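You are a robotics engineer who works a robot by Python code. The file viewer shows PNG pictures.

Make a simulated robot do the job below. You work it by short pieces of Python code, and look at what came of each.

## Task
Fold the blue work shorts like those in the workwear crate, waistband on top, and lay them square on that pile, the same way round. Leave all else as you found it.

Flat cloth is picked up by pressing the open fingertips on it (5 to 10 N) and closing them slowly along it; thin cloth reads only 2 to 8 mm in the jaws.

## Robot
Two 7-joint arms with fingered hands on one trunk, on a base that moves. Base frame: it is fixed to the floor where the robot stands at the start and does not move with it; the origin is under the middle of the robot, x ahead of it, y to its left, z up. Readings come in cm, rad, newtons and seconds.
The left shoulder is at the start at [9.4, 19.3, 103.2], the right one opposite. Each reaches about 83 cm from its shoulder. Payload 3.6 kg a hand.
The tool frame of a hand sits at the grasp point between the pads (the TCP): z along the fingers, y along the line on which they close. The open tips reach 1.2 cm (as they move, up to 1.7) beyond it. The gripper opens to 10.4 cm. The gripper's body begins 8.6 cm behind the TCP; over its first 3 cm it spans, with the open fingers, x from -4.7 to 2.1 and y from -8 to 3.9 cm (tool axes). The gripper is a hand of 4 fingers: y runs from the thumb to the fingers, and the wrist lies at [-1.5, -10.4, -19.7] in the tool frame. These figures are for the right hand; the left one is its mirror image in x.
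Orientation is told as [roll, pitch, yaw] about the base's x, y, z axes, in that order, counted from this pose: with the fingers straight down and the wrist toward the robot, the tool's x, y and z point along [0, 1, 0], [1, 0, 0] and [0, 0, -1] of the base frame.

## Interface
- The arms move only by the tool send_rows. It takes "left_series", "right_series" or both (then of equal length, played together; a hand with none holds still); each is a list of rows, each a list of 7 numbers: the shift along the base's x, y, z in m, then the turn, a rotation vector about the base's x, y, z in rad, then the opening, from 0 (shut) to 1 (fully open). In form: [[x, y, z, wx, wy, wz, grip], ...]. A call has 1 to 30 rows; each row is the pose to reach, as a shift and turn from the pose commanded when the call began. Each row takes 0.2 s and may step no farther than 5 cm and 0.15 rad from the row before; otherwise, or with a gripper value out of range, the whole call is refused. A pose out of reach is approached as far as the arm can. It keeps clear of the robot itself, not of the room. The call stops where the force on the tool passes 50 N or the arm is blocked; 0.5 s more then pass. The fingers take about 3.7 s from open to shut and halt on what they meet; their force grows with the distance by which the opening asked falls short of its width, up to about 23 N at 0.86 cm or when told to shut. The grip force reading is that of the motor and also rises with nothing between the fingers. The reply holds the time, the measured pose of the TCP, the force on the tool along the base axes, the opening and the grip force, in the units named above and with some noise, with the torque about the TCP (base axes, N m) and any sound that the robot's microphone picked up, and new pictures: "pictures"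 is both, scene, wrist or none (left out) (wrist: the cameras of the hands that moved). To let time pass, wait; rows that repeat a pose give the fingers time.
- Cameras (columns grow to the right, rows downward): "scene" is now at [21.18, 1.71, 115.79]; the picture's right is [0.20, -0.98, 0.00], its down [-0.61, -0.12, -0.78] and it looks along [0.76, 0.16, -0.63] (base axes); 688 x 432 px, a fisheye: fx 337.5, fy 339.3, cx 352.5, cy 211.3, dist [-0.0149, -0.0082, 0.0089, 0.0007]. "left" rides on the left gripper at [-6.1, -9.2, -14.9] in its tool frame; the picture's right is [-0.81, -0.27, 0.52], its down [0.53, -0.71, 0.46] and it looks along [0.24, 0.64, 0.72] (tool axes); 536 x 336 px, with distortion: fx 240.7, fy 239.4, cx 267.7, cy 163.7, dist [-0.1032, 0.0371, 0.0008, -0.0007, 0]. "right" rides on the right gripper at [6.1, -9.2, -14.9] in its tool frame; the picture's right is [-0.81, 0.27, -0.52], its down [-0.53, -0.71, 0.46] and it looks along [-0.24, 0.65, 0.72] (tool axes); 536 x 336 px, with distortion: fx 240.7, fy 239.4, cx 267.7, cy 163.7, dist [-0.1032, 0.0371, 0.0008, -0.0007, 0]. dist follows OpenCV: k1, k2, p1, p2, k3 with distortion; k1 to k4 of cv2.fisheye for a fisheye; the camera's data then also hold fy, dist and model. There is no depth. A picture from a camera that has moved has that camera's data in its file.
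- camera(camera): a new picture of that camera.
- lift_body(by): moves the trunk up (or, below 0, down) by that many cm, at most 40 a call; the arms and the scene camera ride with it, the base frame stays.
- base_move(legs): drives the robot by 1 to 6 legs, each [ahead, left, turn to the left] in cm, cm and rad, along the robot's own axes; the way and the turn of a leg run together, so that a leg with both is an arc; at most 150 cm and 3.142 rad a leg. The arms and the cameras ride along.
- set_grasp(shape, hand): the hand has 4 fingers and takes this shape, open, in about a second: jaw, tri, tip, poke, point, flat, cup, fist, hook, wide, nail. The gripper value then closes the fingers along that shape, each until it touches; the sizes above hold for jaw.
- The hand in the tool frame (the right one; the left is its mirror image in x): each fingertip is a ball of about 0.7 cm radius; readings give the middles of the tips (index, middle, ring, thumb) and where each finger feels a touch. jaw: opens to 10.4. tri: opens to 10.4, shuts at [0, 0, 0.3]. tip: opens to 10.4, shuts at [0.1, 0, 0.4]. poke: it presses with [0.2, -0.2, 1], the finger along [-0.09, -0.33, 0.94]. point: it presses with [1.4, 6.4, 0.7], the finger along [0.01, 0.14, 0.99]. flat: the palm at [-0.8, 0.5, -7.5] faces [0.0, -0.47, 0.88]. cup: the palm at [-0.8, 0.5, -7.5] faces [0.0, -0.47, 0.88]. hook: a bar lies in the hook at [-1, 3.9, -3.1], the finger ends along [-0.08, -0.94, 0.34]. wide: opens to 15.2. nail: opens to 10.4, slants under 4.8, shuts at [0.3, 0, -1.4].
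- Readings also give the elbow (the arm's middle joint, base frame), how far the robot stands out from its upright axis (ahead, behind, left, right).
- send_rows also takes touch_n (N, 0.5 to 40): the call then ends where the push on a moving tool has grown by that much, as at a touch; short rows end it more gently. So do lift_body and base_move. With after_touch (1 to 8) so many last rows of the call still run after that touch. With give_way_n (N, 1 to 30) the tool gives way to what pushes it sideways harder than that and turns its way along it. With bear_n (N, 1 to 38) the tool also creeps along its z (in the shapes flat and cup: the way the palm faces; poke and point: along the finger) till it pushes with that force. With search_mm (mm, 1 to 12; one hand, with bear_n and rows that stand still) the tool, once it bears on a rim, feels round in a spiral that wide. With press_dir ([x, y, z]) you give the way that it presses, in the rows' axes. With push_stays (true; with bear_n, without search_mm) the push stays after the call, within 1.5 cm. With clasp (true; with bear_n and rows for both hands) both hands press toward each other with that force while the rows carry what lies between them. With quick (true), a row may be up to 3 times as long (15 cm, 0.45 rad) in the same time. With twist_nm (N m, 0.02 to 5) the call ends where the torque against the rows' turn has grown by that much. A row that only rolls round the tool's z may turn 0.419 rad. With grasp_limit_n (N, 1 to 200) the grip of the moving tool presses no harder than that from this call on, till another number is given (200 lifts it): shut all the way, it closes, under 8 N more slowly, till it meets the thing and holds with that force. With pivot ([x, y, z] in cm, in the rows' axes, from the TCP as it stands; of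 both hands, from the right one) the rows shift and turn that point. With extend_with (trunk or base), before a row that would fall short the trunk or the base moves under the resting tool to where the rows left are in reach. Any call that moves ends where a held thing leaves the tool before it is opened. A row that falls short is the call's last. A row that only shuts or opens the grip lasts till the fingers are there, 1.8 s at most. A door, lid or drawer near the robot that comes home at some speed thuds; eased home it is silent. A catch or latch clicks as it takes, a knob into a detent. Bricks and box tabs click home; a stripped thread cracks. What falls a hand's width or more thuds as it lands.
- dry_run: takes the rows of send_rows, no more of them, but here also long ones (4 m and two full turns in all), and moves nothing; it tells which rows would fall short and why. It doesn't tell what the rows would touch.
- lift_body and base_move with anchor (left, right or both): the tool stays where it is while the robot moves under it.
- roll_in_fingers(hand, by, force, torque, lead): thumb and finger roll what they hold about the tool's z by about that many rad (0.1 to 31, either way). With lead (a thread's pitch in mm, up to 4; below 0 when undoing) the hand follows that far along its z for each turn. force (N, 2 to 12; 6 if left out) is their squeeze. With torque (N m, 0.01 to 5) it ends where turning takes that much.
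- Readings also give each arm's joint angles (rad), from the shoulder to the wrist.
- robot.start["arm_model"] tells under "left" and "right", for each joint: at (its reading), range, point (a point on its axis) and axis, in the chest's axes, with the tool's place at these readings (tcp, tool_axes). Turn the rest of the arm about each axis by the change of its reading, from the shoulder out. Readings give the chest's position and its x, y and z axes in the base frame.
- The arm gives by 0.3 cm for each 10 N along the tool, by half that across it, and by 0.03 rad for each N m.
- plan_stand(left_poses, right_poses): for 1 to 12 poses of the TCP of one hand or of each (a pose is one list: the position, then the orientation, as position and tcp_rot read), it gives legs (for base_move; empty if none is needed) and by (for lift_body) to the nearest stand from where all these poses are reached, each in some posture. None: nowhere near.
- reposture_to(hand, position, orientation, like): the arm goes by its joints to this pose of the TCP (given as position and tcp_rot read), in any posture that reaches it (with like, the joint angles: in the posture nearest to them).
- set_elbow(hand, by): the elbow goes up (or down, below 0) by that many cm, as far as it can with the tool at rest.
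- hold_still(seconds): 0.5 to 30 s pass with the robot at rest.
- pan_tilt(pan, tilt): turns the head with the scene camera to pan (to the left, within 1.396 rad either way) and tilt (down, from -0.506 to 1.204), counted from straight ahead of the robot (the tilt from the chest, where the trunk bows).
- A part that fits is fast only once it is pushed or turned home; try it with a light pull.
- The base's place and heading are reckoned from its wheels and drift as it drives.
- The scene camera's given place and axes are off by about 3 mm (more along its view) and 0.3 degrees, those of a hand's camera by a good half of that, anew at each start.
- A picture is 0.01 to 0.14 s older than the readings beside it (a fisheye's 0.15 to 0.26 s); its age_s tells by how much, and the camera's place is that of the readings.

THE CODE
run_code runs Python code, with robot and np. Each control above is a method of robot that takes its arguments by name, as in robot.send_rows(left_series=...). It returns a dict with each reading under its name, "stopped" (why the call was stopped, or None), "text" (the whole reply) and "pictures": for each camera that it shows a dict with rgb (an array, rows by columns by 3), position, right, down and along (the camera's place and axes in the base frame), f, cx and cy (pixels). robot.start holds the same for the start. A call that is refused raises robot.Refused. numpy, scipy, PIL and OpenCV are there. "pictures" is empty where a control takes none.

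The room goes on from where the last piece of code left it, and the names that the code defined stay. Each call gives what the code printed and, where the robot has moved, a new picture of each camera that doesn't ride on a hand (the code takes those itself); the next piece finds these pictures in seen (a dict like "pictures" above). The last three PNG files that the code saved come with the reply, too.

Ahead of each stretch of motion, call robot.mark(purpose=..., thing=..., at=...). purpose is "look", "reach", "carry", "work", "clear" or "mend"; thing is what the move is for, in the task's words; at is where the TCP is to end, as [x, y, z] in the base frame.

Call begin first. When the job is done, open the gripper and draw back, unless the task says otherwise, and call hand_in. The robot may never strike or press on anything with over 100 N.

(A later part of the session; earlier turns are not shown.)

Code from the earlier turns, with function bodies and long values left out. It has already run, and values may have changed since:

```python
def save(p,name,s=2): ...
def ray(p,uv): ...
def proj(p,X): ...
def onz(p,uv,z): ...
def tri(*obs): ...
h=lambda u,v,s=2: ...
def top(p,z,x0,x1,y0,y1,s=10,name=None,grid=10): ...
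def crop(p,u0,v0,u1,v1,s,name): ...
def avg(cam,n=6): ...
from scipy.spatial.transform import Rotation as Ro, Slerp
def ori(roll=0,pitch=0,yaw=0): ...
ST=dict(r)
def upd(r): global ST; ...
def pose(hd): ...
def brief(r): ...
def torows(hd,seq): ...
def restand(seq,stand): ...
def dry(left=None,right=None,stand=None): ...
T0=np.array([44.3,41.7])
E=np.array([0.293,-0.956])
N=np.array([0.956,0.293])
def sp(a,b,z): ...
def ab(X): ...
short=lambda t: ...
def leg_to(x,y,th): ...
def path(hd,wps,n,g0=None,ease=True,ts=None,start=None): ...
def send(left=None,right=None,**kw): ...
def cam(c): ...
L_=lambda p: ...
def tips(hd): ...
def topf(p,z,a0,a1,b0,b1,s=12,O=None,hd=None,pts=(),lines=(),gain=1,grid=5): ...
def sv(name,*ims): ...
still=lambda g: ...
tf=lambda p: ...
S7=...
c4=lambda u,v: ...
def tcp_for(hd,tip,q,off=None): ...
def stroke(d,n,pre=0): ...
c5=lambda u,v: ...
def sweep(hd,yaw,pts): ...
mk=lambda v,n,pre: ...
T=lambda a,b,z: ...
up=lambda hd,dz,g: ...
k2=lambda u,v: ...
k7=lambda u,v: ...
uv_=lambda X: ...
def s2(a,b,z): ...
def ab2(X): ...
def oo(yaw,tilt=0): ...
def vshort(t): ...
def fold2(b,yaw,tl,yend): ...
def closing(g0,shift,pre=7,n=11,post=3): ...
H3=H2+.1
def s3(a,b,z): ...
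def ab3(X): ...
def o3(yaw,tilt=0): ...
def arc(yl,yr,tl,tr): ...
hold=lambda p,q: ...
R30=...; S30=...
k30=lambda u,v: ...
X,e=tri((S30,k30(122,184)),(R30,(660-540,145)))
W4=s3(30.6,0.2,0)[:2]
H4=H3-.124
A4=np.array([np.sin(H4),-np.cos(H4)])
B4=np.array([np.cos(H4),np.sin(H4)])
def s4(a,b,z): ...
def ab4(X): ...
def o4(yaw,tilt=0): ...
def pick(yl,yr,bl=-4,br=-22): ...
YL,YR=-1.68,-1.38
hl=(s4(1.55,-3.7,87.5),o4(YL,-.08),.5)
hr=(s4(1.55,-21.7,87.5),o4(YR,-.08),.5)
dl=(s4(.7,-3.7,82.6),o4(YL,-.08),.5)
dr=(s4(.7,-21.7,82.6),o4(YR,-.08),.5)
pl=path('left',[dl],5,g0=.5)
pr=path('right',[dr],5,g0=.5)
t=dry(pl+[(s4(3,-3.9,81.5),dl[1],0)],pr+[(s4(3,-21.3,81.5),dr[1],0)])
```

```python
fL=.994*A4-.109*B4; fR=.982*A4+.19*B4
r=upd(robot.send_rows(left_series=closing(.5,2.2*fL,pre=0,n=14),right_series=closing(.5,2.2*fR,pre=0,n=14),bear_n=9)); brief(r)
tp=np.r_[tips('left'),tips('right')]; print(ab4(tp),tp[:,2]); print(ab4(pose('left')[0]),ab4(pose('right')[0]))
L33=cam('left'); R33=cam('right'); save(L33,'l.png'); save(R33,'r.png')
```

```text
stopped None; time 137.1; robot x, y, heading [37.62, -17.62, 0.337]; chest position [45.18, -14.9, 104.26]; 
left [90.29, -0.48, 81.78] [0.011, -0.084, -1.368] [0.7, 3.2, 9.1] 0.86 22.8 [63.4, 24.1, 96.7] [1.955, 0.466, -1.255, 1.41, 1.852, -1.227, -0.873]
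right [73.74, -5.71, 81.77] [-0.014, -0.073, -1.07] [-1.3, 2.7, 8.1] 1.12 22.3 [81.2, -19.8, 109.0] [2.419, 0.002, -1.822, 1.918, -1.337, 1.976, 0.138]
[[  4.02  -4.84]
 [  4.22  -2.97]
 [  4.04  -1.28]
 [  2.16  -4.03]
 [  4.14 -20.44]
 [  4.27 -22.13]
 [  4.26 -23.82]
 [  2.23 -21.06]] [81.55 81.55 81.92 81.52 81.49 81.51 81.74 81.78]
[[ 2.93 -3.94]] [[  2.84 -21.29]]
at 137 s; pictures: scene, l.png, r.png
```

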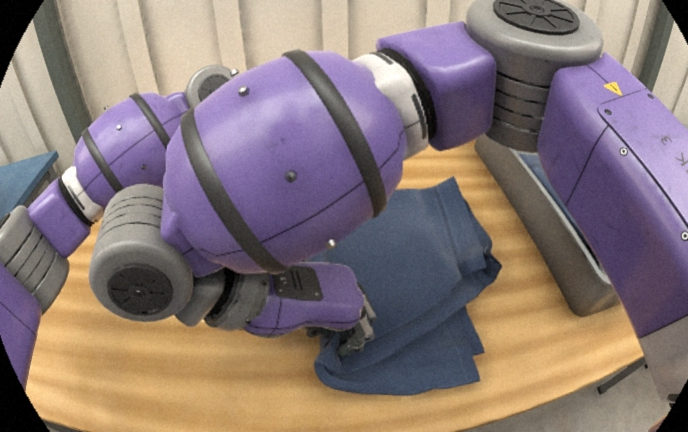

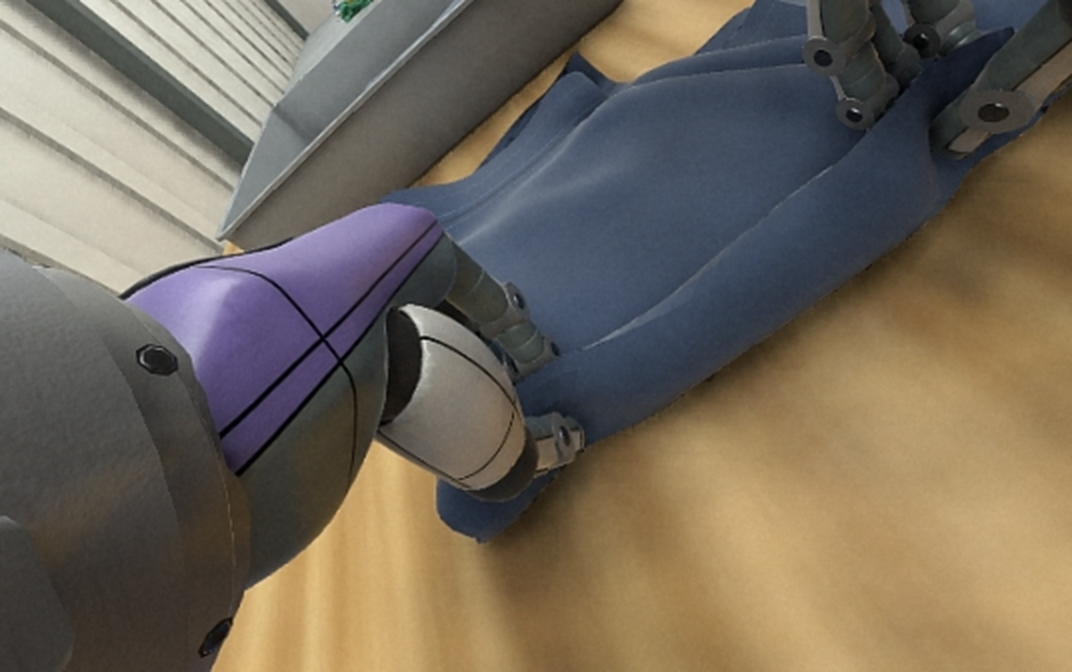

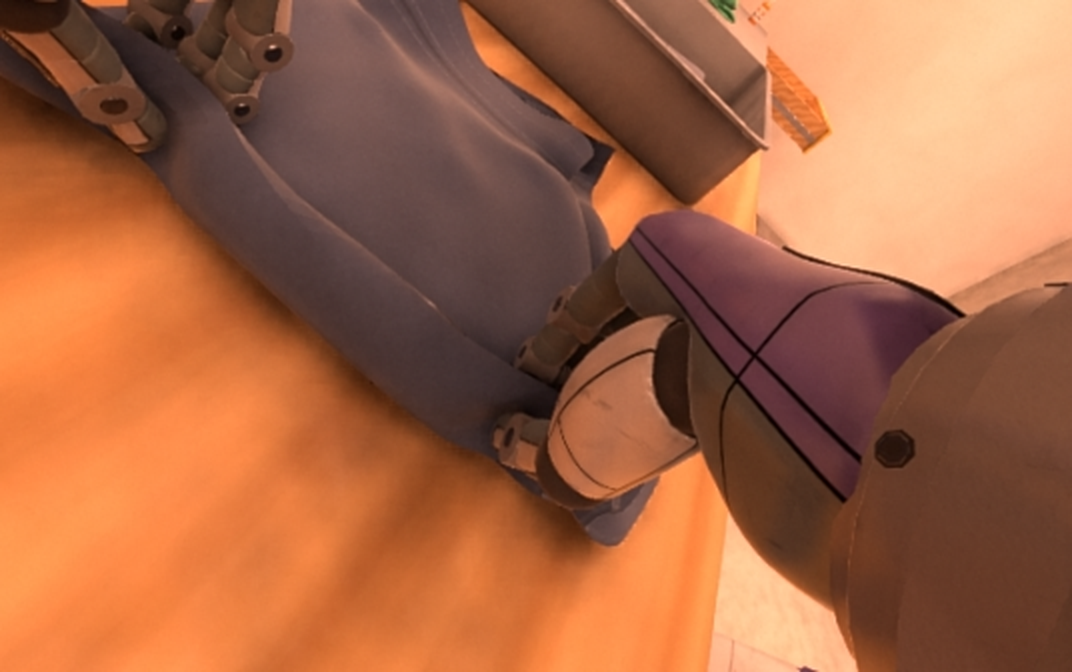

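```python
robot.mark(purpose="carry",thing="folded blue work shorts to the pile",at=L_(s4(8,-20.3,114)))
pl=path('left',[(s4(3.8,-3.7,86),o4(YL,-.04),0),(s4(8,-2.9,94.5),o4(YL),0)],9,g0=0)
pr=path('right',[(s4(3.8,-21.1,86),o4(YR,-.04),0),(s4(8,-20.3,94.5),o4(YR),0)],9,g0=0)
t=dry(pl,pr); print(vshort(t))
if t.startswith('every'):
    r=send(pl,pr)
    L34=cam('left'); R34=cam('right'); sv('lr.png',L34['rgb'],R34['rgb'])
    if min(r['left_width'],r['right_width'])>.3:
        r=upd(robot.lift_body(by=20)); brief(r); print(r['chest axes'],r['stands out'])
        L35=cam('left'); R35=cam('right'); sv('lr2.png',L35['rgb'],R35['rgb'])
```

```text
every row is in reach
stopped None; time 139.4; robot x, y, heading [37.62, -17.62, 0.337]; chest position [45.26, -14.92, 104.33]; 
left [92.83, -5.07, 93.96] [-0.005, 0.005, -1.37] [0.4, -0.6, -1.4] 0.54 23.1 [68.1, 18.4, 104.8] [2.227, 0.236, -1.232, 1.185, 1.897, -1.424, -0.731]
right [76.34, -10.39, 94.12] [0.002, -0.002, -1.063] [0.1, -0.4, -0.6] 0.5 23.1 [80.0, -28.6, 118.8] [2.749, 0.258, -1.716, 2.039, -1.127, 1.997, -0.059]
stopped None; time 142.7; robot x, y, heading [37.62, -17.62, 0.337]; chest position [41.3, -16.31, 123.71]; 
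left [92.89, -5.03, 113.79] [-0.009, 0.002, -1.372] [1.1, 0.1, -0.9] 0.5 23.3 [66.8, 10.7, 121.1] [1.827, -0.01, -0.712, 0.873, 1.408, -1.726, -0.89]
right [76.38, -10.36, 113.98] [-0.003, -0.002, -1.063] [-0.2, -0.3, -0.8] 0.5 23.3 [76.5, -29.8, 138.1] [2.487, 0.255, -1.761, 1.909, -1.216, 2.009, -0.202]
[[0.8736, 0.3066, -0.3779], [-0.3312, 0.9436, 0.0001], [0.3566, 0.1251, 0.9259]] [64.0, 26.0, 26.0, 30.0]
at 144 s; pictures: scene, lr.png, lr2.png
```

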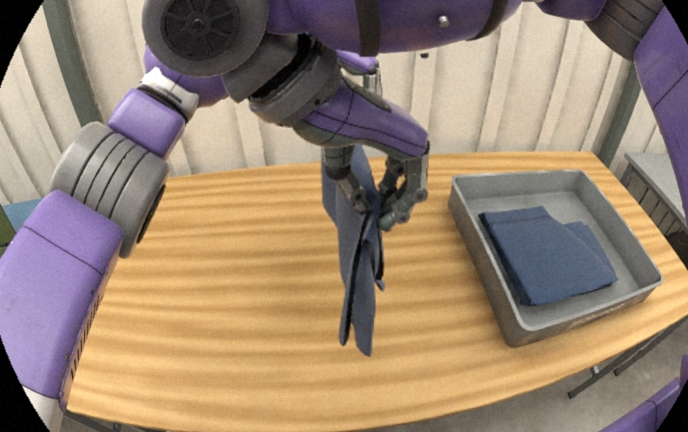

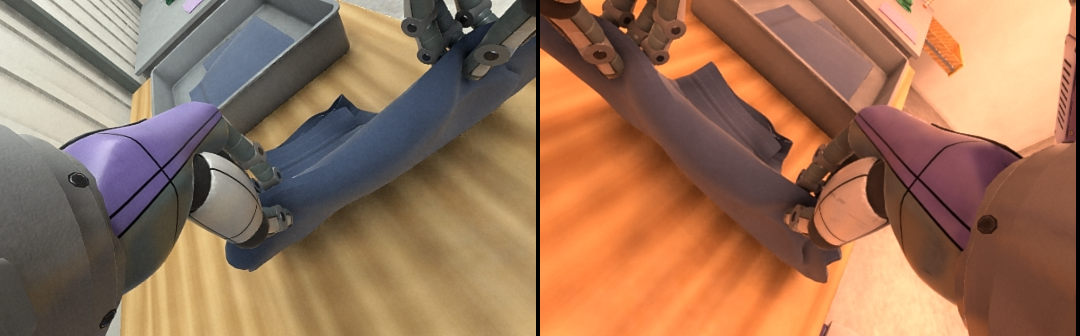

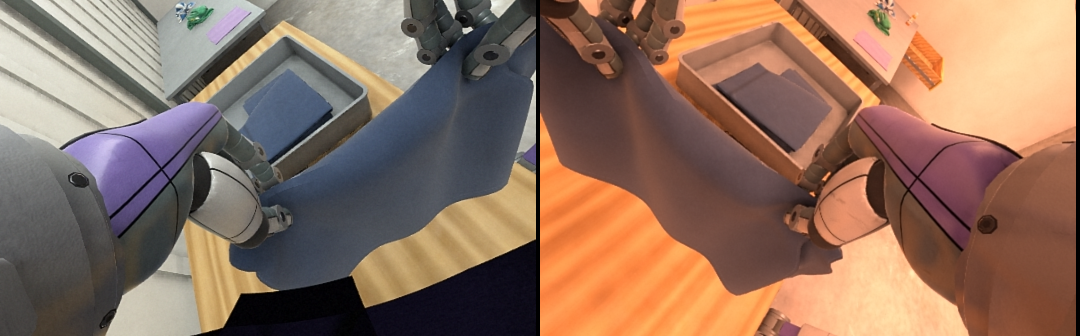

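```python
S35=avg('scene',5); L35=avg('left',2); R35=avg('right',2)
crop(S35,440,160,680,355,5,'s.png'); crop(L35,190,20,390,180,6,'l.png'); crop(R35,130,15,330,175,6,'r.png')
```

```text
at 145 s; pictures: s.png, l.png, r.png
```

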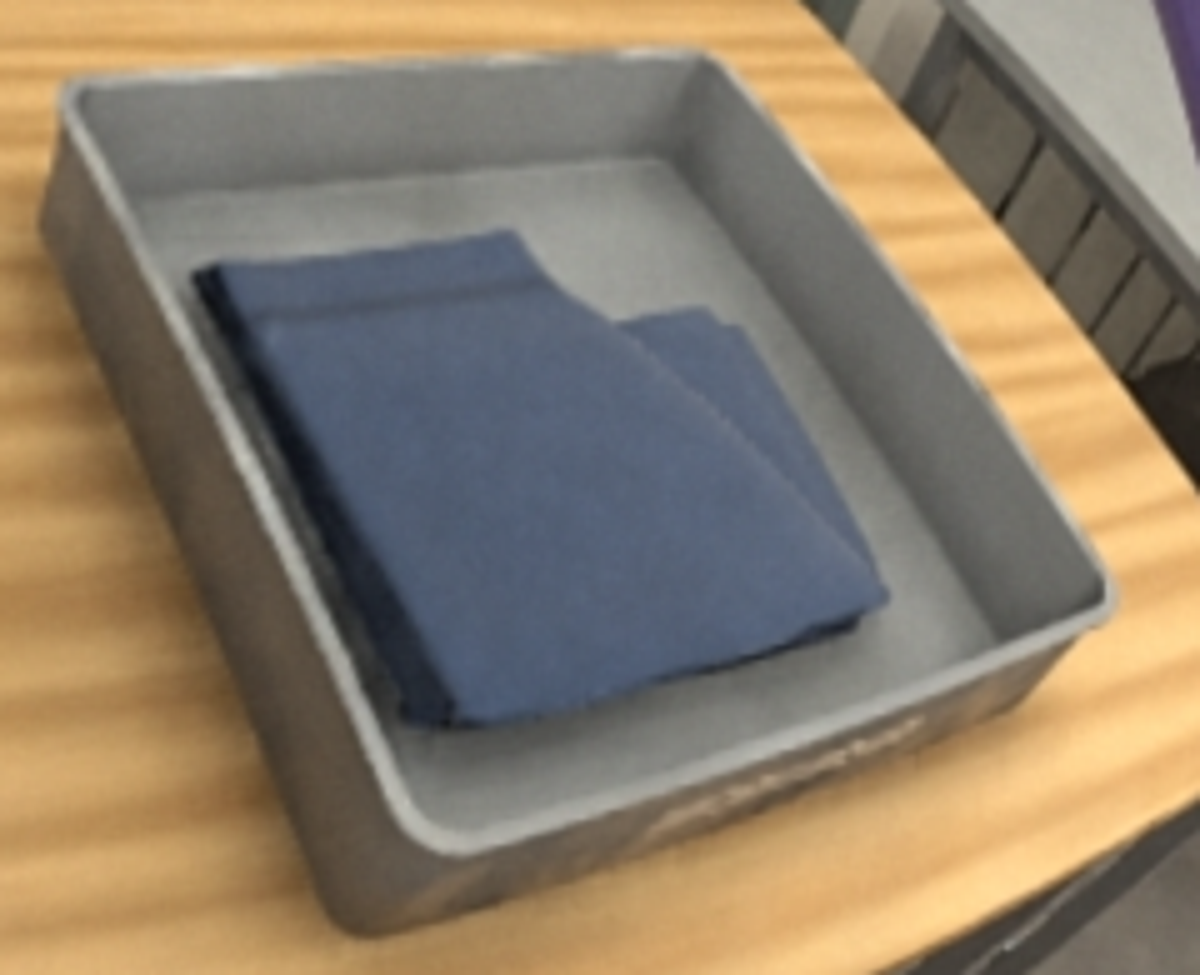

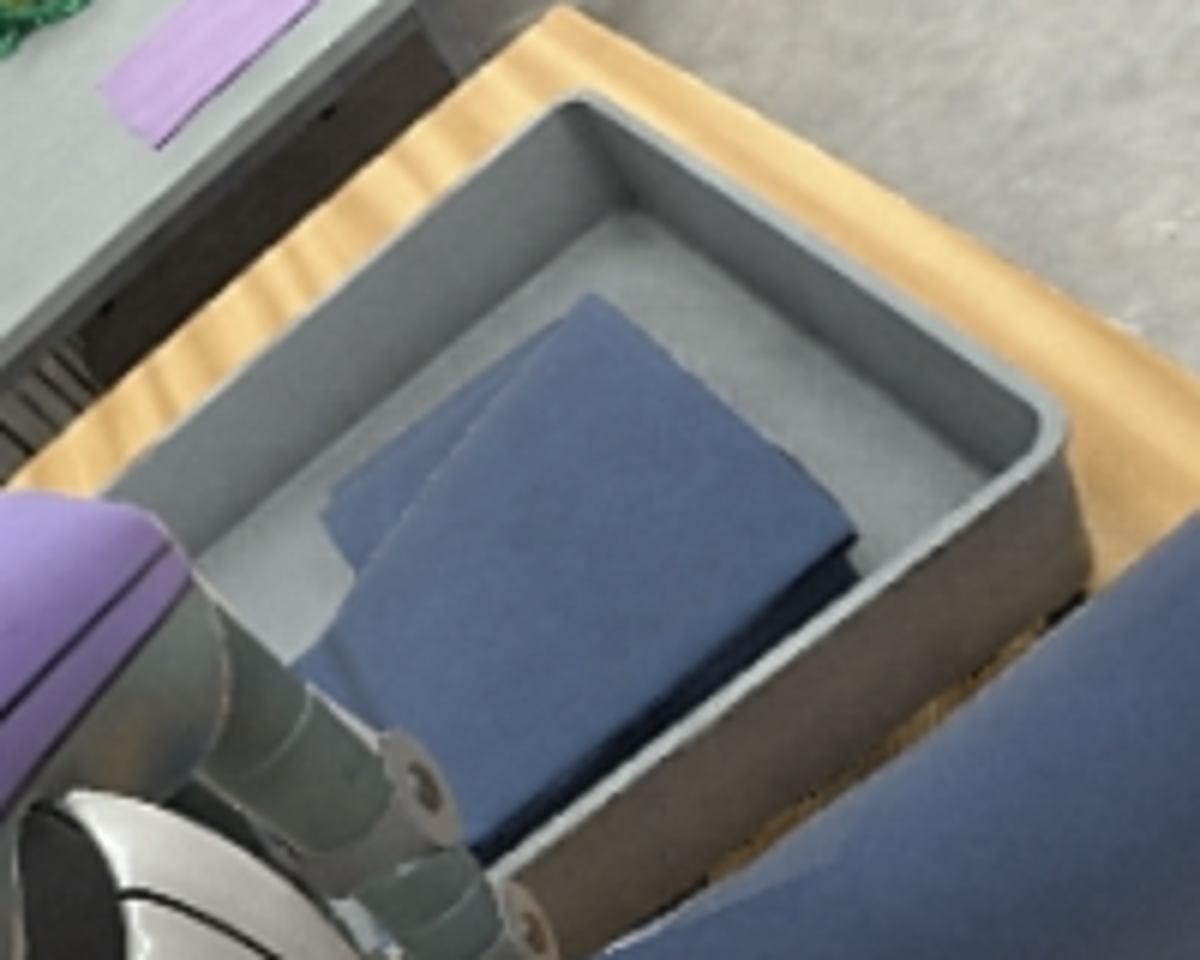

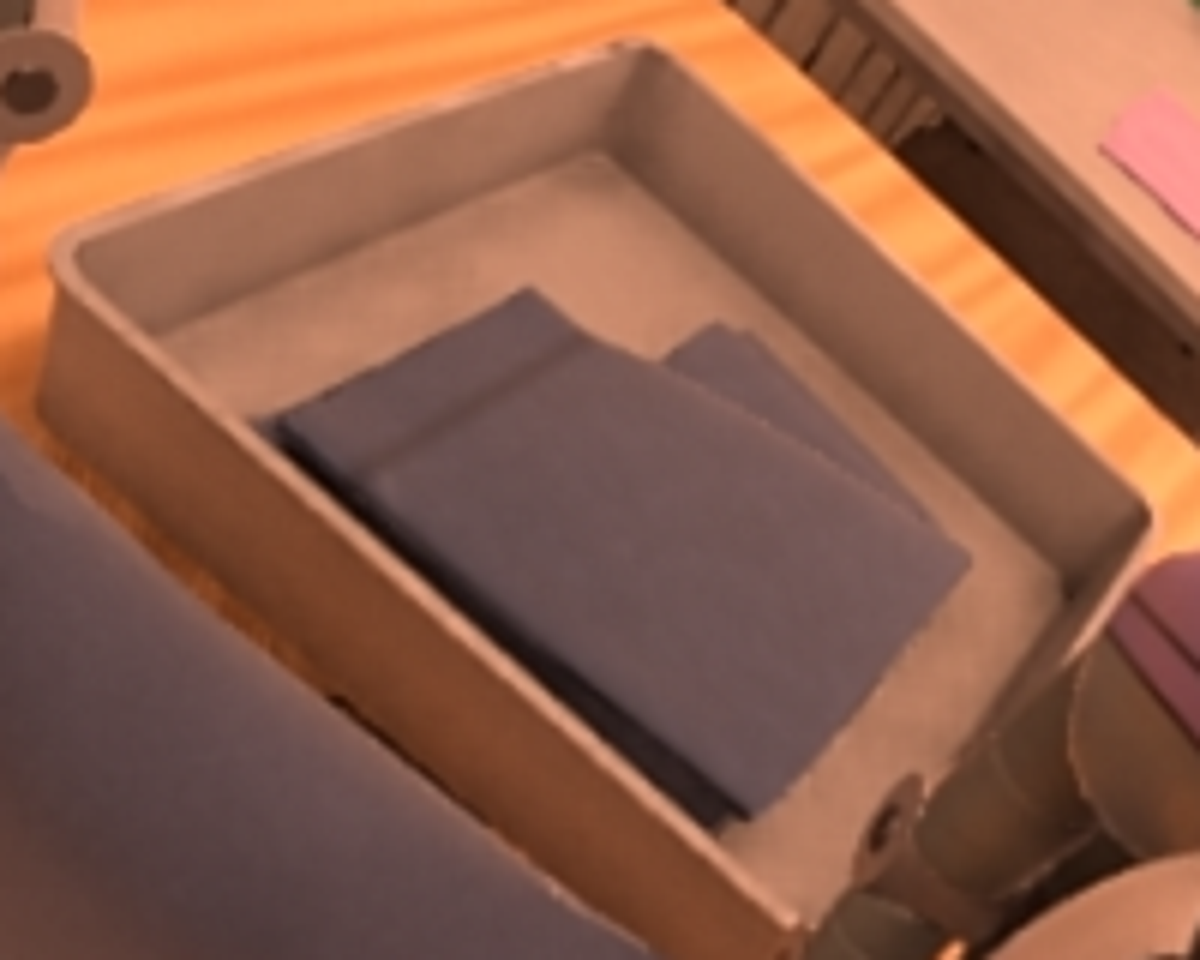

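```python
ks=lambda u,v:(440+(u+.5)/5-.5,160+(v+.5)/5-.5); kl=lambda u,v:(190+(u+.5)/6-.5,20+(v+.5)/6-.5); kr=lambda u,v:(130+(u+.5)/6-.5,15+(v+.5)/6-.5)
obs={'fold L':[(S35,ks(462,718)),(L35,kl(857,533)),(R35,kr(752,812))],
'fold R':[(S35,ks(888,598)),(L35,kl(591,292)),(R35,kr(972,556))],
'waist L':[(S35,ks(220,263)),(R35,kr(284,416))],
'waist R':[(S35,ks(513,230)),(R35,kr(530,286))],
'hem R':[(S35,ks(705,307)),(L35,kl(319,517)),(R35,kr(718,322))],
'rim NL':[(S35,ks(435,850)),(L35,kl(1055,420))],
'rim NR':[(S35,ks(1112,603)),(L35,kl(582,93)),(R35,kr(1153,515))],
'rim FL':[(S35,ks(68,88)),(R35,kr(60,250))],
'rim FR':[(S35,ks(705,54)),(R35,kr(645,42))]}
for k,o in obs.items():
    X,e=tri(*o); print(k,X,uv_(X),[list(v) for v in e])
print('with the low view:',uv_(tri(*obs['fold R'],(S7,k7(1124,548)))[0]),uv_(tri(*obs['waist R'],(S7,k7(587,238)))[0]))
for z in [83,84]:
    print(z)
    for k in ['fold L','fold R','waist L','waist R']: print(' ',k,[uv_(onz(p,q,z)[0])[:2] for p,q in obs[k]])
brief(ST); print('hands uv',uv_(pose('left')[0]),uv_(pose('right')[0]),'base',uv_(np.r_[ST['robot x, y, heading'][:2],0]))
HT=float(np.arctan2(N[1],N[0])); print(HT)
sv('a.png',topf(S35,83.5,80,135,3,58,14,O=T0,hd=HT,gain=1.4),topf(R35,83.5,80,135,3,58,14,O=T0,hd=HT,gain=1.4))
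```

```text
fold L [ 88.04 -41.88  83.49] [92.72 17.33 83.49] [[np.float64(-2.2), np.float64(1.3)], [np.float64(-1.7), np.float64(0.4)], [np.float64(1.8), np.float64(0.1)]]
fold R [ 96.08 -67.56  83.29] [119.63  17.49  83.29] [[np.float64(-1.4), np.float64(1.2)], [np.float64(-1.1), np.float64(0.6)], [np.float64(1.6), np.float64(-0.1)]]
waist L [114.4  -34.33  81.75] [93.22 44.74 81.75] [[np.float64(-1.1), np.float64(1.4)], [np.float64(0.7), np.float64(-1.5)]]
waist R [119.89 -51.95  82.09] [111.68  44.82  82.09] [[np.float64(-0.9), np.float64(1.4)], [np.float64(0.6), np.float64(-1.3)]]
hem R [115.11 -62.54  82.68] [120.4   37.16  82.68] [[np.float64(-1.5), np.float64(1.6)], [np.float64(-1.1), np.float64(0.3)], [np.float64(1.6), np.float64(-0.5)]]
rim NL [ 79.4  -37.74  88.61] [86.23 10.28 88.61] [[np.float64(-0.5), np.float64(0.4)], [np.float64(-0.4), np.float64(-0.3)]]
rim NR [ 92.38 -77.8   88.41] [128.33  10.95  88.41] [[np.float64(-1.8), np.float64(1.3)], [np.float64(-1.8), np.float64(0.8)], [np.float64(2.1), np.float64(0.5)]]
rim FL [119.08 -25.66  87.55] [86.31 51.76 87.55] [[np.float64(-0.8), np.float64(1.1)], [np.float64(0.6), np.float64(-1.4)]]
rim FR [133.15 -67.48  87.07] [130.41  52.95  87.07] [[np.float64(-0.7), np.float64(1.4)], [np.float64(0.5), np.float64(-1.3)]]
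with the low view: [120.01  17.4   83.18] [111.15  44.31  82.81]
83
  fold L [array([93.69, 17.74]), array([92.92, 16.84]), array([92.77, 17.69])]
  fold R [array([120.71,  17.82]), array([119.94,  17.05]), array([119.36,  17.86])]
  waist L [array([92.83, 43.95]), array([91.5 , 43.79])]
  waist R [array([111.31,  44.39]), array([109.78,  44.02])]
84
  fold L [array([92.96, 17.25]), array([91.97, 17.08]), array([91.82, 17.72])]
  fold R [array([119.47,  17.33]), array([118.4 ,  17.28]), array([117.83,  17.89])]
  waist L [array([92.12, 42.96]), array([90.57, 43.26])]
  waist R [array([110.24,  43.39]), array([108.46,  43.49])]
stopped None; time 142.7; robot x, y, heading [37.62, -17.62, 0.337]; chest position [41.3, -16.31, 123.71]; 
left [92.89, -5.03, 113.79] [-0.009, 0.002, -1.372] [1.1, 0.1, -0.9] 0.5 23.3 [66.8, 10.7, 121.1] [1.827, -0.01, -0.712, 0.873, 1.408, -1.726, -0.89]
right [76.38, -10.36, 113.98] [-0.003, -0.002, -1.063] [-0.2, -0.3, -0.8] 0.5 23.3 [76.5, -29.8, 138.1] [2.487, 0.255, -1.761, 1.909, -1.216, 2.009, -0.202]
hands uv [ 58.91  32.76 113.79] [ 59.17  15.41 113.98] base [ 54.75 -23.77   0.  ]
0.29739599085694335
at 145 s; pictures: a.png
```

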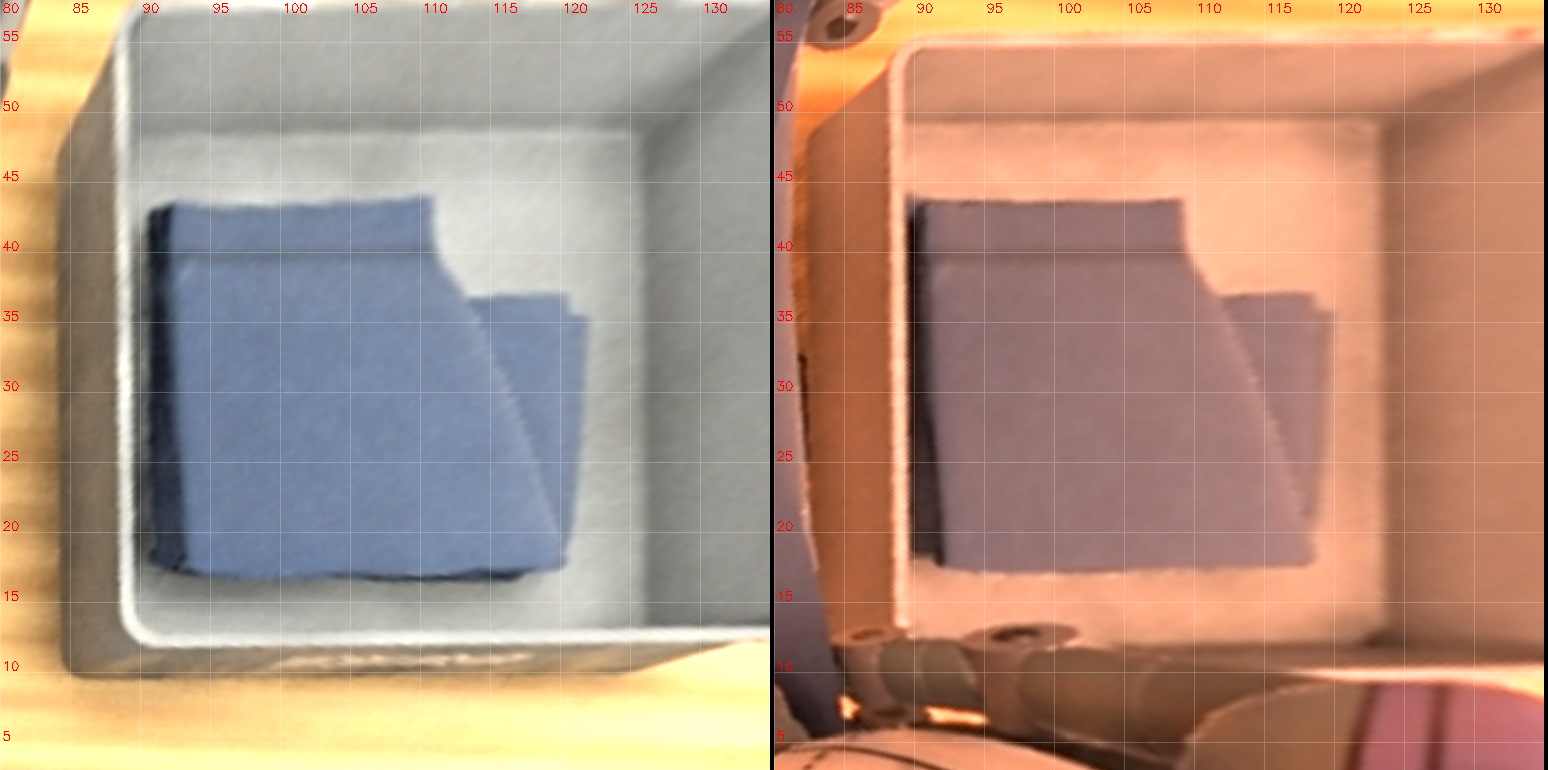

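```python
def su(u,v,z): return np.r_[T0+u*E+v*N,z]
def ot(yaw,pitch=0): return Ro.from_rotvec(np.r_[-E,0]*pitch)*ori(0,0,HT+yaw)   # pitch<0: fingers point away from the robot
print(ot(0,-.3).apply([0,0,-1])[:2]@N)
pL,qL=pose('left'); pR,qR=pose('right')
d0=pL-pR; SEP=np.linalg.norm(d0[:2]); TH=np.arctan2(-E[1],-E[0])-np.arctan2(d0[1],d0[0]); print('sep',SEP,'turn',TH)
x,y,th=ST['robot x, y, heading']; dth=th-HT
m0=(pL+pR)/2; m1=np.r_[np.array([x,y])+66*np.array([np.cos(th),np.sin(th)]),116]
def turn(n=20):
    l,r=[],[]
    for k in range(1,n+1):
        t=k/n; t=.5*t+.5*(.5-.5*np.cos(np.pi*t)); Q=Ro.from_euler('z',(TH+dth)*t)
        m=m0+(m1-m0)*np.array([t**1.5,t**1.5,t]); hv=Q.apply(np.r_[d0[:2],0]/2)
        l.append((m+hv,Q*qL,0)); r.append((m-hv,Q*qR,0))
    return l,r
tl,tr=turn(); print(vshort(dry(tl,tr)))
YLf=ST['left_tcp_rot'][2]+TH-HT; YRf=ST['right_tcp_rot'][2]+TH-HT; print(YLf,YRf)
UC=105.5
def lay(pts,uc=UC): return [(su(uc-SEP/2,v,z),ot(YLf,p),0) for v,z,p in pts],[(su(uc+SEP/2,v,z),ot(YRf,p),0) for v,z,p in pts]
for vb in [-23,-26]:
  for pt in [-.35,-.2]:
    l,r_=lay([(46,108,0),(40,102,pt*.4),(32,94,pt*.8),(26,88.5,pt),(21.5,85.5,pt)])
    stand=(*su(UC,vb,0)[:2],HT)
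    print(vb,pt,vshort(dry(tl[3::4]+restand(l,stand),tr[3::4]+restand(r_,stand))))
```

```text
0.2954576284321327
sep 17.349034555271373 turn 1.5559201523850603
every row is in reach
-0.11347583847188314 0.19552416152811702
-23 -0.35 right hand would fall short: row 9, 10 (row 9: joint 5 at its end ; short by 6.4 cm and 0.052 rad; another posture of the arm reaches the last pose; w
-23 -0.2 right hand would fall short: row 10 (row 10: joint 5 at its end ; short by 5.6 cm and 0.017 rad; another posture of the arm reaches the last pose; wit
-26 -0.35 right hand would fall short: row 9, 10 (row 9: joint 5 at its end ; short by 5.4 cm and 0.052 rad; another posture of the arm reaches the last pose; w
-26 -0.2 right hand would fall short: row 10 (row 10: joint 5 at its end ; short by 3.8 cm and 0.017 rad; another posture of the arm reaches the last pose; wit
at 145 s; pictures: scene
```

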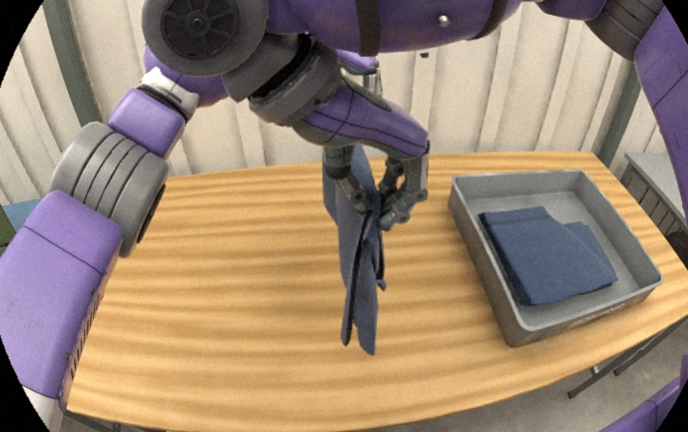

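```python
for dz,vb,ub in [(0,-26,100),(0,-26,111),(9,-24,105.5),(9,-27,105.5),(9,-27,110),(14,-27,105.5),(18,-27,105.5)]:
  for pt in [-.35,-.2]:
    l,r_=lay([(v-dz*.2,z+dz,p) for v,z,p in [(46,107,0),(43,104,pt*.2),(40,101,pt*.4),(36,97,pt*.6),(32,94,pt*.8),(29,91,pt*.9),(26,88.5,pt),(21.5,85.5,pt)]])
    stand=(*su(ub,vb,0)[:2],HT)
    print(dz,vb,ub,pt,vshort(dry(tl[3::4]+restand(l,stand),tr[3::4]+restand(r_,stand))))
```

```text
0 -26 100 -0.35 right hand would fall short: row 11, 12, 13 (row 11: joint 5 at its end ; short by 1.7 cm and 0.017 rad; another posture of the arm reaches the last p
0 -26 100 -0.2 right hand would fall short: row 13 (row 13: joint 5 at its end ; short by 4.3 cm and 0.0 rad; another posture of the arm reaches the last pose; with 
0 -26 111 -0.35 right hand would fall short: row 12, 13 (row 12: joint 3, 5 at its end ; short by 1.8 cm and 0.017 rad; another posture of the arm reaches the last po
0 -26 111 -0.2 every row is in reach
9 -24 105.5 -0.35 right hand would fall short: row 12, 13 (row 12: joint 5 at its end ; short by 0.4 cm and 0.0 rad; another posture of the arm reaches the last pose; w
9 -24 105.5 -0.2 every row is in reach
9 -27 105.5 -0.35 right hand would fall short: row 13 (row 13: joint 5 at its end ; short by 4.8 cm and 0.0 rad; another posture of the arm reaches the last pose; with 
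9 -27 105.5 -0.2 every row is in reach
9 -27 110 -0.35 every row is in reach
9 -27 110 -0.2 every row is in reach
14 -27 105.5 -0.35 every row is in reach
14 -27 105.5 -0.2 every row is in reach
18 -27 105.5 -0.35 every row is in reach
18 -27 105.5 -0.2 every row is in reach
at 145 s; pictures: scene
```

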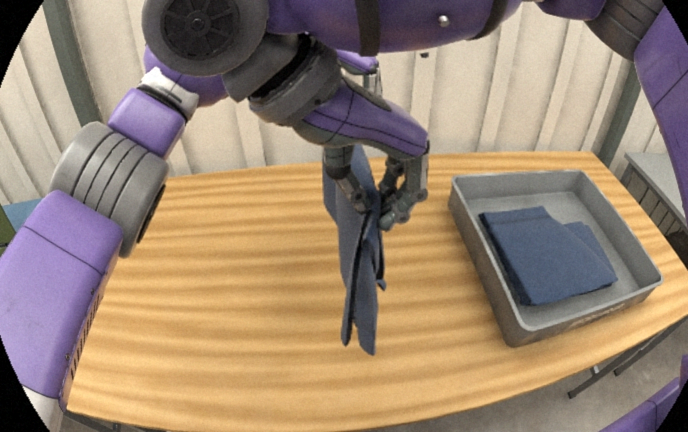

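```python
fw=np.array([np.cos(th),np.sin(th)]); lf=np.array([-np.sin(th),np.cos(th)])
m1=np.r_[np.array([x,y])+69*fw+4*lf,120]
tl,tr=turn(20); t=dry(tl,tr); print(vshort(t))
if t.startswith('every'):
    robot.mark(purpose="carry",thing="folded blue work shorts to the pile in the workwear crate",at=L_(su(UC+SEP/2,42,120)))
    r=send(tl,tr)
    Sa=cam('scene'); crop(Sa,150,60,550,400,2,'s0.png')
    if r['stopped'] is None and min(r['left_width'],r['right_width'])>.25:
        nb=su(109.5,-27,0)
        r=upd(robot.base_move(legs=[leg_to(nb[0],nb[1],HT)])); brief(r)
        print(uv_(pose('left')[0]),uv_(pose('right')[0]))
        S36=avg('scene',4); save(S36,'s.png')
        L36=cam('left'); R36=cam('right'); sv('lr.png',L36['rgb'],R36['rgb'])
```

```text
every row is in reach
stopped None; time 149.7; robot x, y, heading [37.62, -17.62, 0.337]; chest position [41.27, -16.3, 123.74]; 
left [98.56, 17.15, 120.18] [-0.005, 0.003, 0.222] [0.3, -0.7, -1.7] 0.47 23.0 [63.4, 18.7, 125.0] [1.958, 0.276, -0.82, 0.96, 0.84, -1.562, 0.346]
right [104.2, 0.81, 120.05] [0.003, 0.003, 0.529] [-0.4, 0.4, -0.8] 0.43 22.9 [78.3, -27.8, 133.5] [2.313, 0.215, -1.691, 0.862, -1.569, 1.187, -2.648]
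stopped None; time 156.4; robot x, y, heading [51.09, -71.65, 0.302]; chest position [54.37, -70.54, 123.74]; 
left [112.8, -39.22, 120.16] [-0.005, 0.003, 0.185] [0.6, -0.9, -1.6] 0.47 23.7 [77.7, -36.3, 124.9] [1.955, 0.278, -0.819, 0.965, 0.84, -1.564, 0.347]
right [117.94, -55.82, 120.12] [0.0, -0.004, 0.491] [-0.5, 0.6, -1.0] 0.43 22.9 [90.9, -83.5, 133.5] [2.314, 0.218, -1.693, 0.871, -1.574, 1.183, -2.642]
[ 97.43  41.78 120.16] [114.81  41.83 120.12]
at 157 s; pictures: scene, s0.png, s.png, lr.png
```

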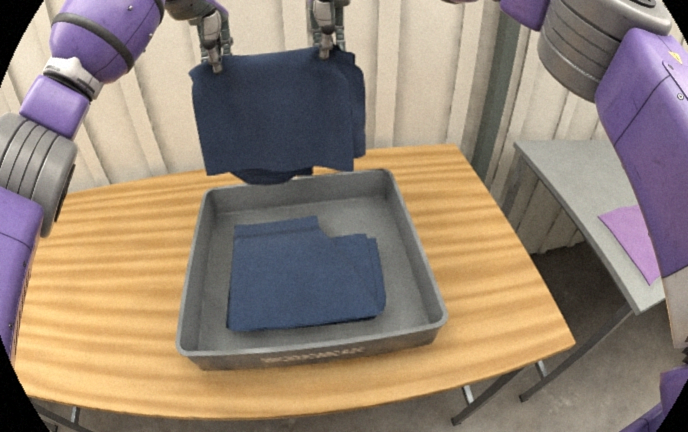

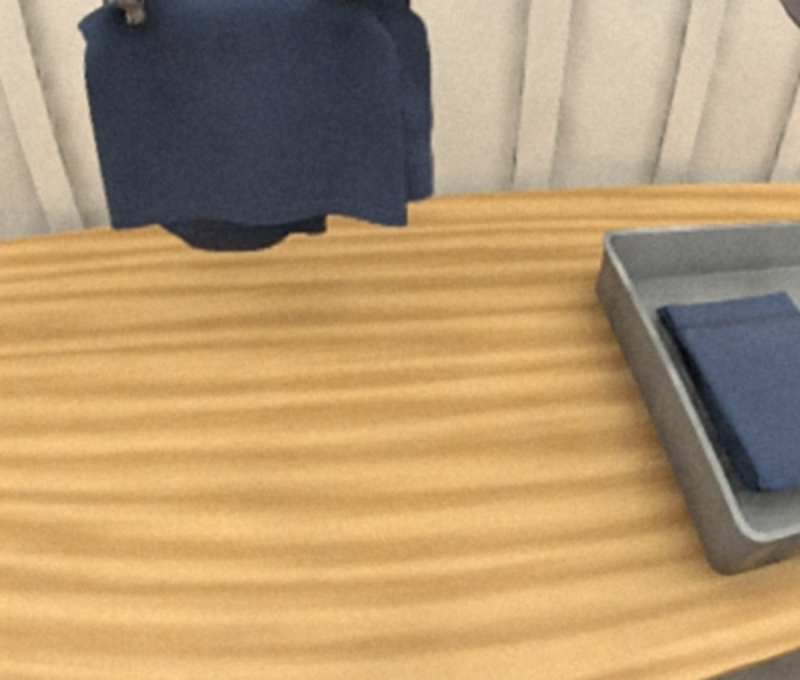

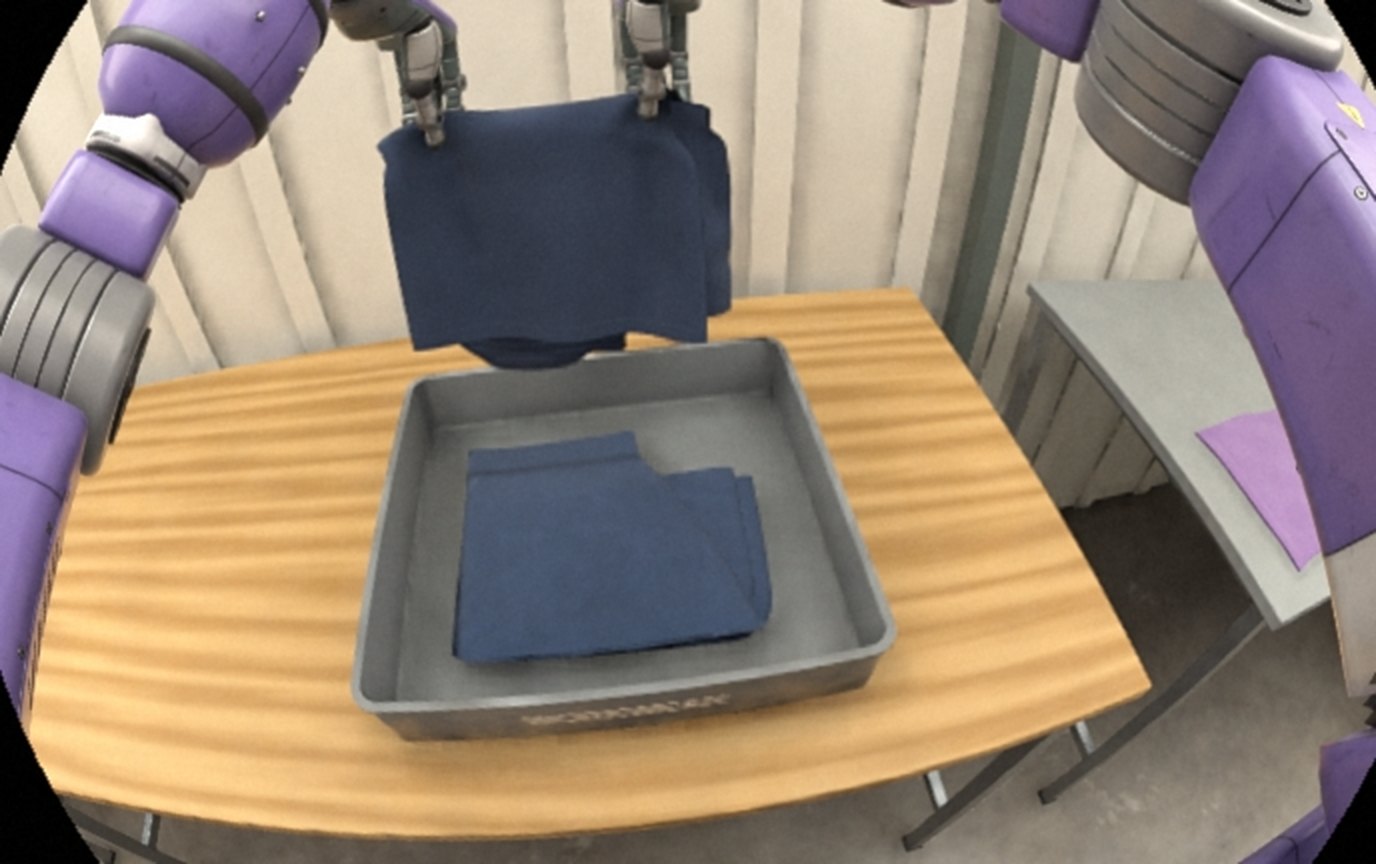

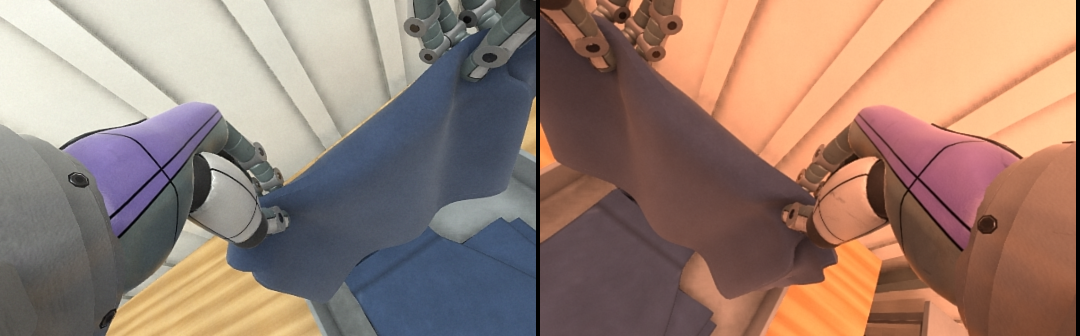

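```python
def onv(p,uv,v):
    d=ray(p,uv); t=(v-(p['position'][:2]-T0)@N)/(d[:,:2]@N); return p['position']+d*t[:,None]
for nm,q,v in [('top L',(378,146),42),('side L',(386,190),42),('hem L',(414,350),40.5),('hem R outer',(707,341),40.5),('hem R inner',(730,312),42),('side R',(728,160),42),('waist low',(535,368),42.5),('waist R',(626,348),44),('thumb L',(433,136),41.2),('thumb R',(648,106),41.2)]:
    print(nm,uv_(onv(S36,h(*q),v)[0]))
print('thumbs',uv_(tips('left')[3]),uv_(tips('right')[3]))
for nm,q,z in [('fold L',(457,656),82.8),('fold R',(759,624),82.8),('waist L',(469,451),82.3),('waist R',(633,432),82.3),('hem R',(732,468),82.3),('hem R2',(751,476),82),('rim NL',(356,703),88.4),('rim NR',(893,645),88.4),('rim FL',(412,380),88.4),('rim FR',(778,338),88.4)]:
    print(nm,uv_(onz(S36,h(*q),z)[0]))
sv('a.png',topf(S36,82.8,82,132,3,56,12,O=T0,hd=HT,gain=1.4),topf(L36,82.8,82,132,3,56,8,O=T0,hd=HT,gain=1.4),topf(R36,82.8,82,132,3,56,8,O=T0,hd=HT,gain=1.4))
```

```text
top L [ 92.26  42.   119.74]
side L [ 92.09  42.   115.66]
hem L [91.14 40.5  99.78]
hem R outer [119.37  40.5   97.15]
hem R inner [121.84  42.    99.27]
side R [121.36  42.   114.9 ]
waist low [102.22  42.5   94.44]
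waist R [111.57  44.    94.63]
thumb L [ 97.36  41.2  119.96]
thumb R [114.76  41.2  120.33]
thumbs [ 97.44  41.02 119.97] [114.38  41.35 120.05]
fold L [93.27 17.55 82.8 ]
fold R [120.65  17.82  82.8 ]
waist L [92.16 44.24 82.3 ]
waist R [111.45  44.6   82.3 ]
hem R [121.66  37.43  82.3 ]
hem R2 [123.53  36.24  82.  ]
rim NL [86.52 10.36 88.4 ]
rim NR [129.87  10.74  88.4 ]
rim FL [85.63 50.89 88.4 ]
rim FR [129.66  51.75  88.4 ]
at 157 s; pictures: a.png
```

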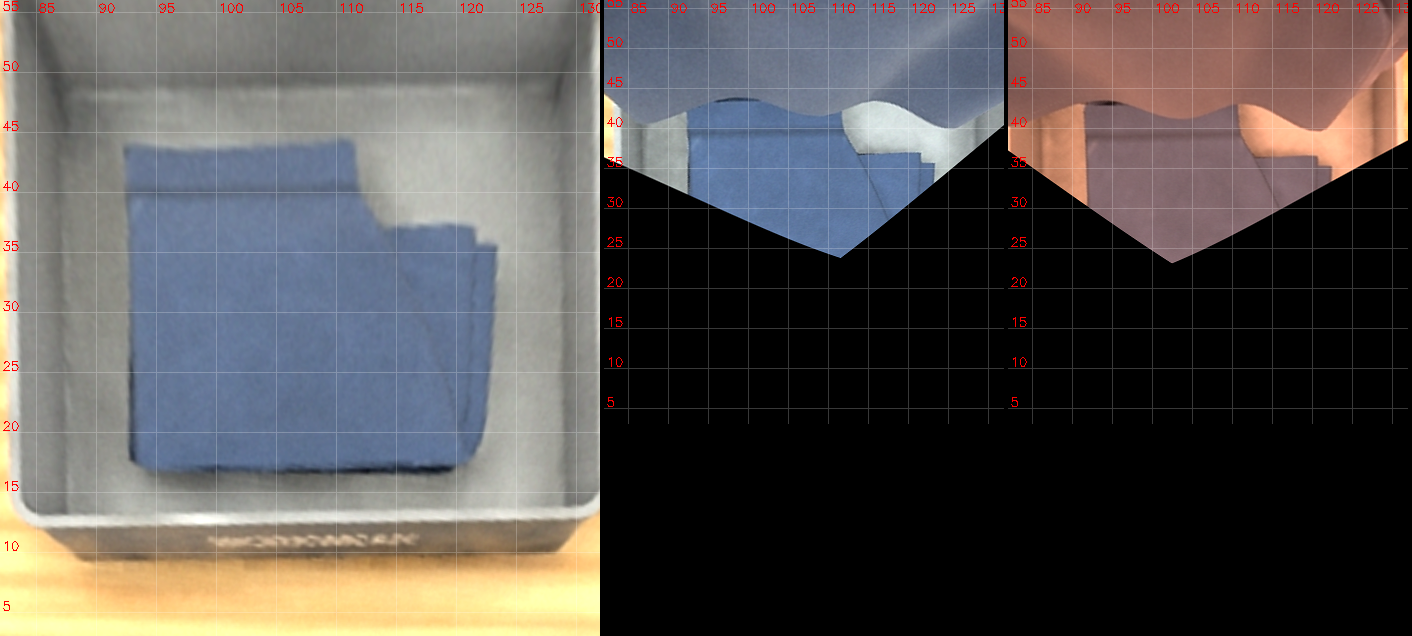

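```python
UC=106.4
robot.mark(purpose="carry",thing="lay the folded shorts on the pile",at=L_(su(UC+SEP/2,19.9,85.4)))
r=upd(robot.lift_body(by=-10)); brief(r); print(uv_(pose('left')[0]),uv_(pose('right')[0]))
l0,r0=lay([(46.2,109.6,-.18)],UC)
l1,r1=lay([(43.3,107.2,-.2),(38.8,103,-.22),(35,99.3,-.23)],UC)
l2,r2=lay([(27,91.5,-.25),(22.5,87.3,-.25),(19.9,85.4,-.25)],UC)
pl=path('left',l0,6,g0=0); pr=path('right',r0,6,g0=0)
pl+=[pl[-1]]*2; pr+=[pr[-1]]*2
pl+=path('left',l1,12,g0=0,start=l0[0][:2]); pr+=path('right',r1,12,g0=0,start=r0[0][:2])
t=dry(pl+l2,pr+r2); print(vshort(t))
if t.startswith('every'):
    r=send(pl,pr)
    S37=avg('scene',2); crop(S37,150,60,500,400,3,'s.png')
    L37=cam('left'); R37=cam('right'); save(L37,'l.png'); save(R37,'r.png')
```

```text
stopped None; time 159.3; robot x, y, heading [51.09, -71.66, 0.302]; chest position [56.74, -69.79, 113.58]; 
left [112.79, -39.18, 110.26] [-0.007, 0.004, 0.183] [0.5, -0.3, -1.4] 0.47 23.0 [80.9, -37.4, 110.6] [1.969, 0.188, -0.475, 1.127, 0.543, -1.765, 0.265]
right [117.93, -55.83, 110.23] [0.002, 0.0, 0.489] [-0.2, 0.5, -0.9] 0.43 22.5 [94.0, -85.1, 121.6] [2.405, 0.297, -1.494, 1.045, -1.761, 1.307, -2.55]
[ 97.39  41.78 110.26] [114.81  41.81 110.23]
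every row is in reach
stopped None; time 164.3; robot x, y, heading [51.09, -71.66, 0.302]; chest position [56.76, -69.79, 113.59]; 
left [106.37, -41.53, 99.21] [0.028, -0.23, 0.181] [0.5, -0.6, -0.2] 0.47 23.2 [72.8, -32.6, 96.9] [1.463, 0.424, -0.538, 1.888, 0.445, -1.653, 0.527]
right [111.48, -58.07, 99.11] [-0.047, -0.229, 0.497] [-0.4, 0.5, -0.6] 0.43 22.7 [94.5, -94.2, 116.1] [2.25, 0.6, -1.634, 1.826, -2.274, 1.187, -1.955]
at 165 s; pictures: scene, s.png, l.png, r.png
```

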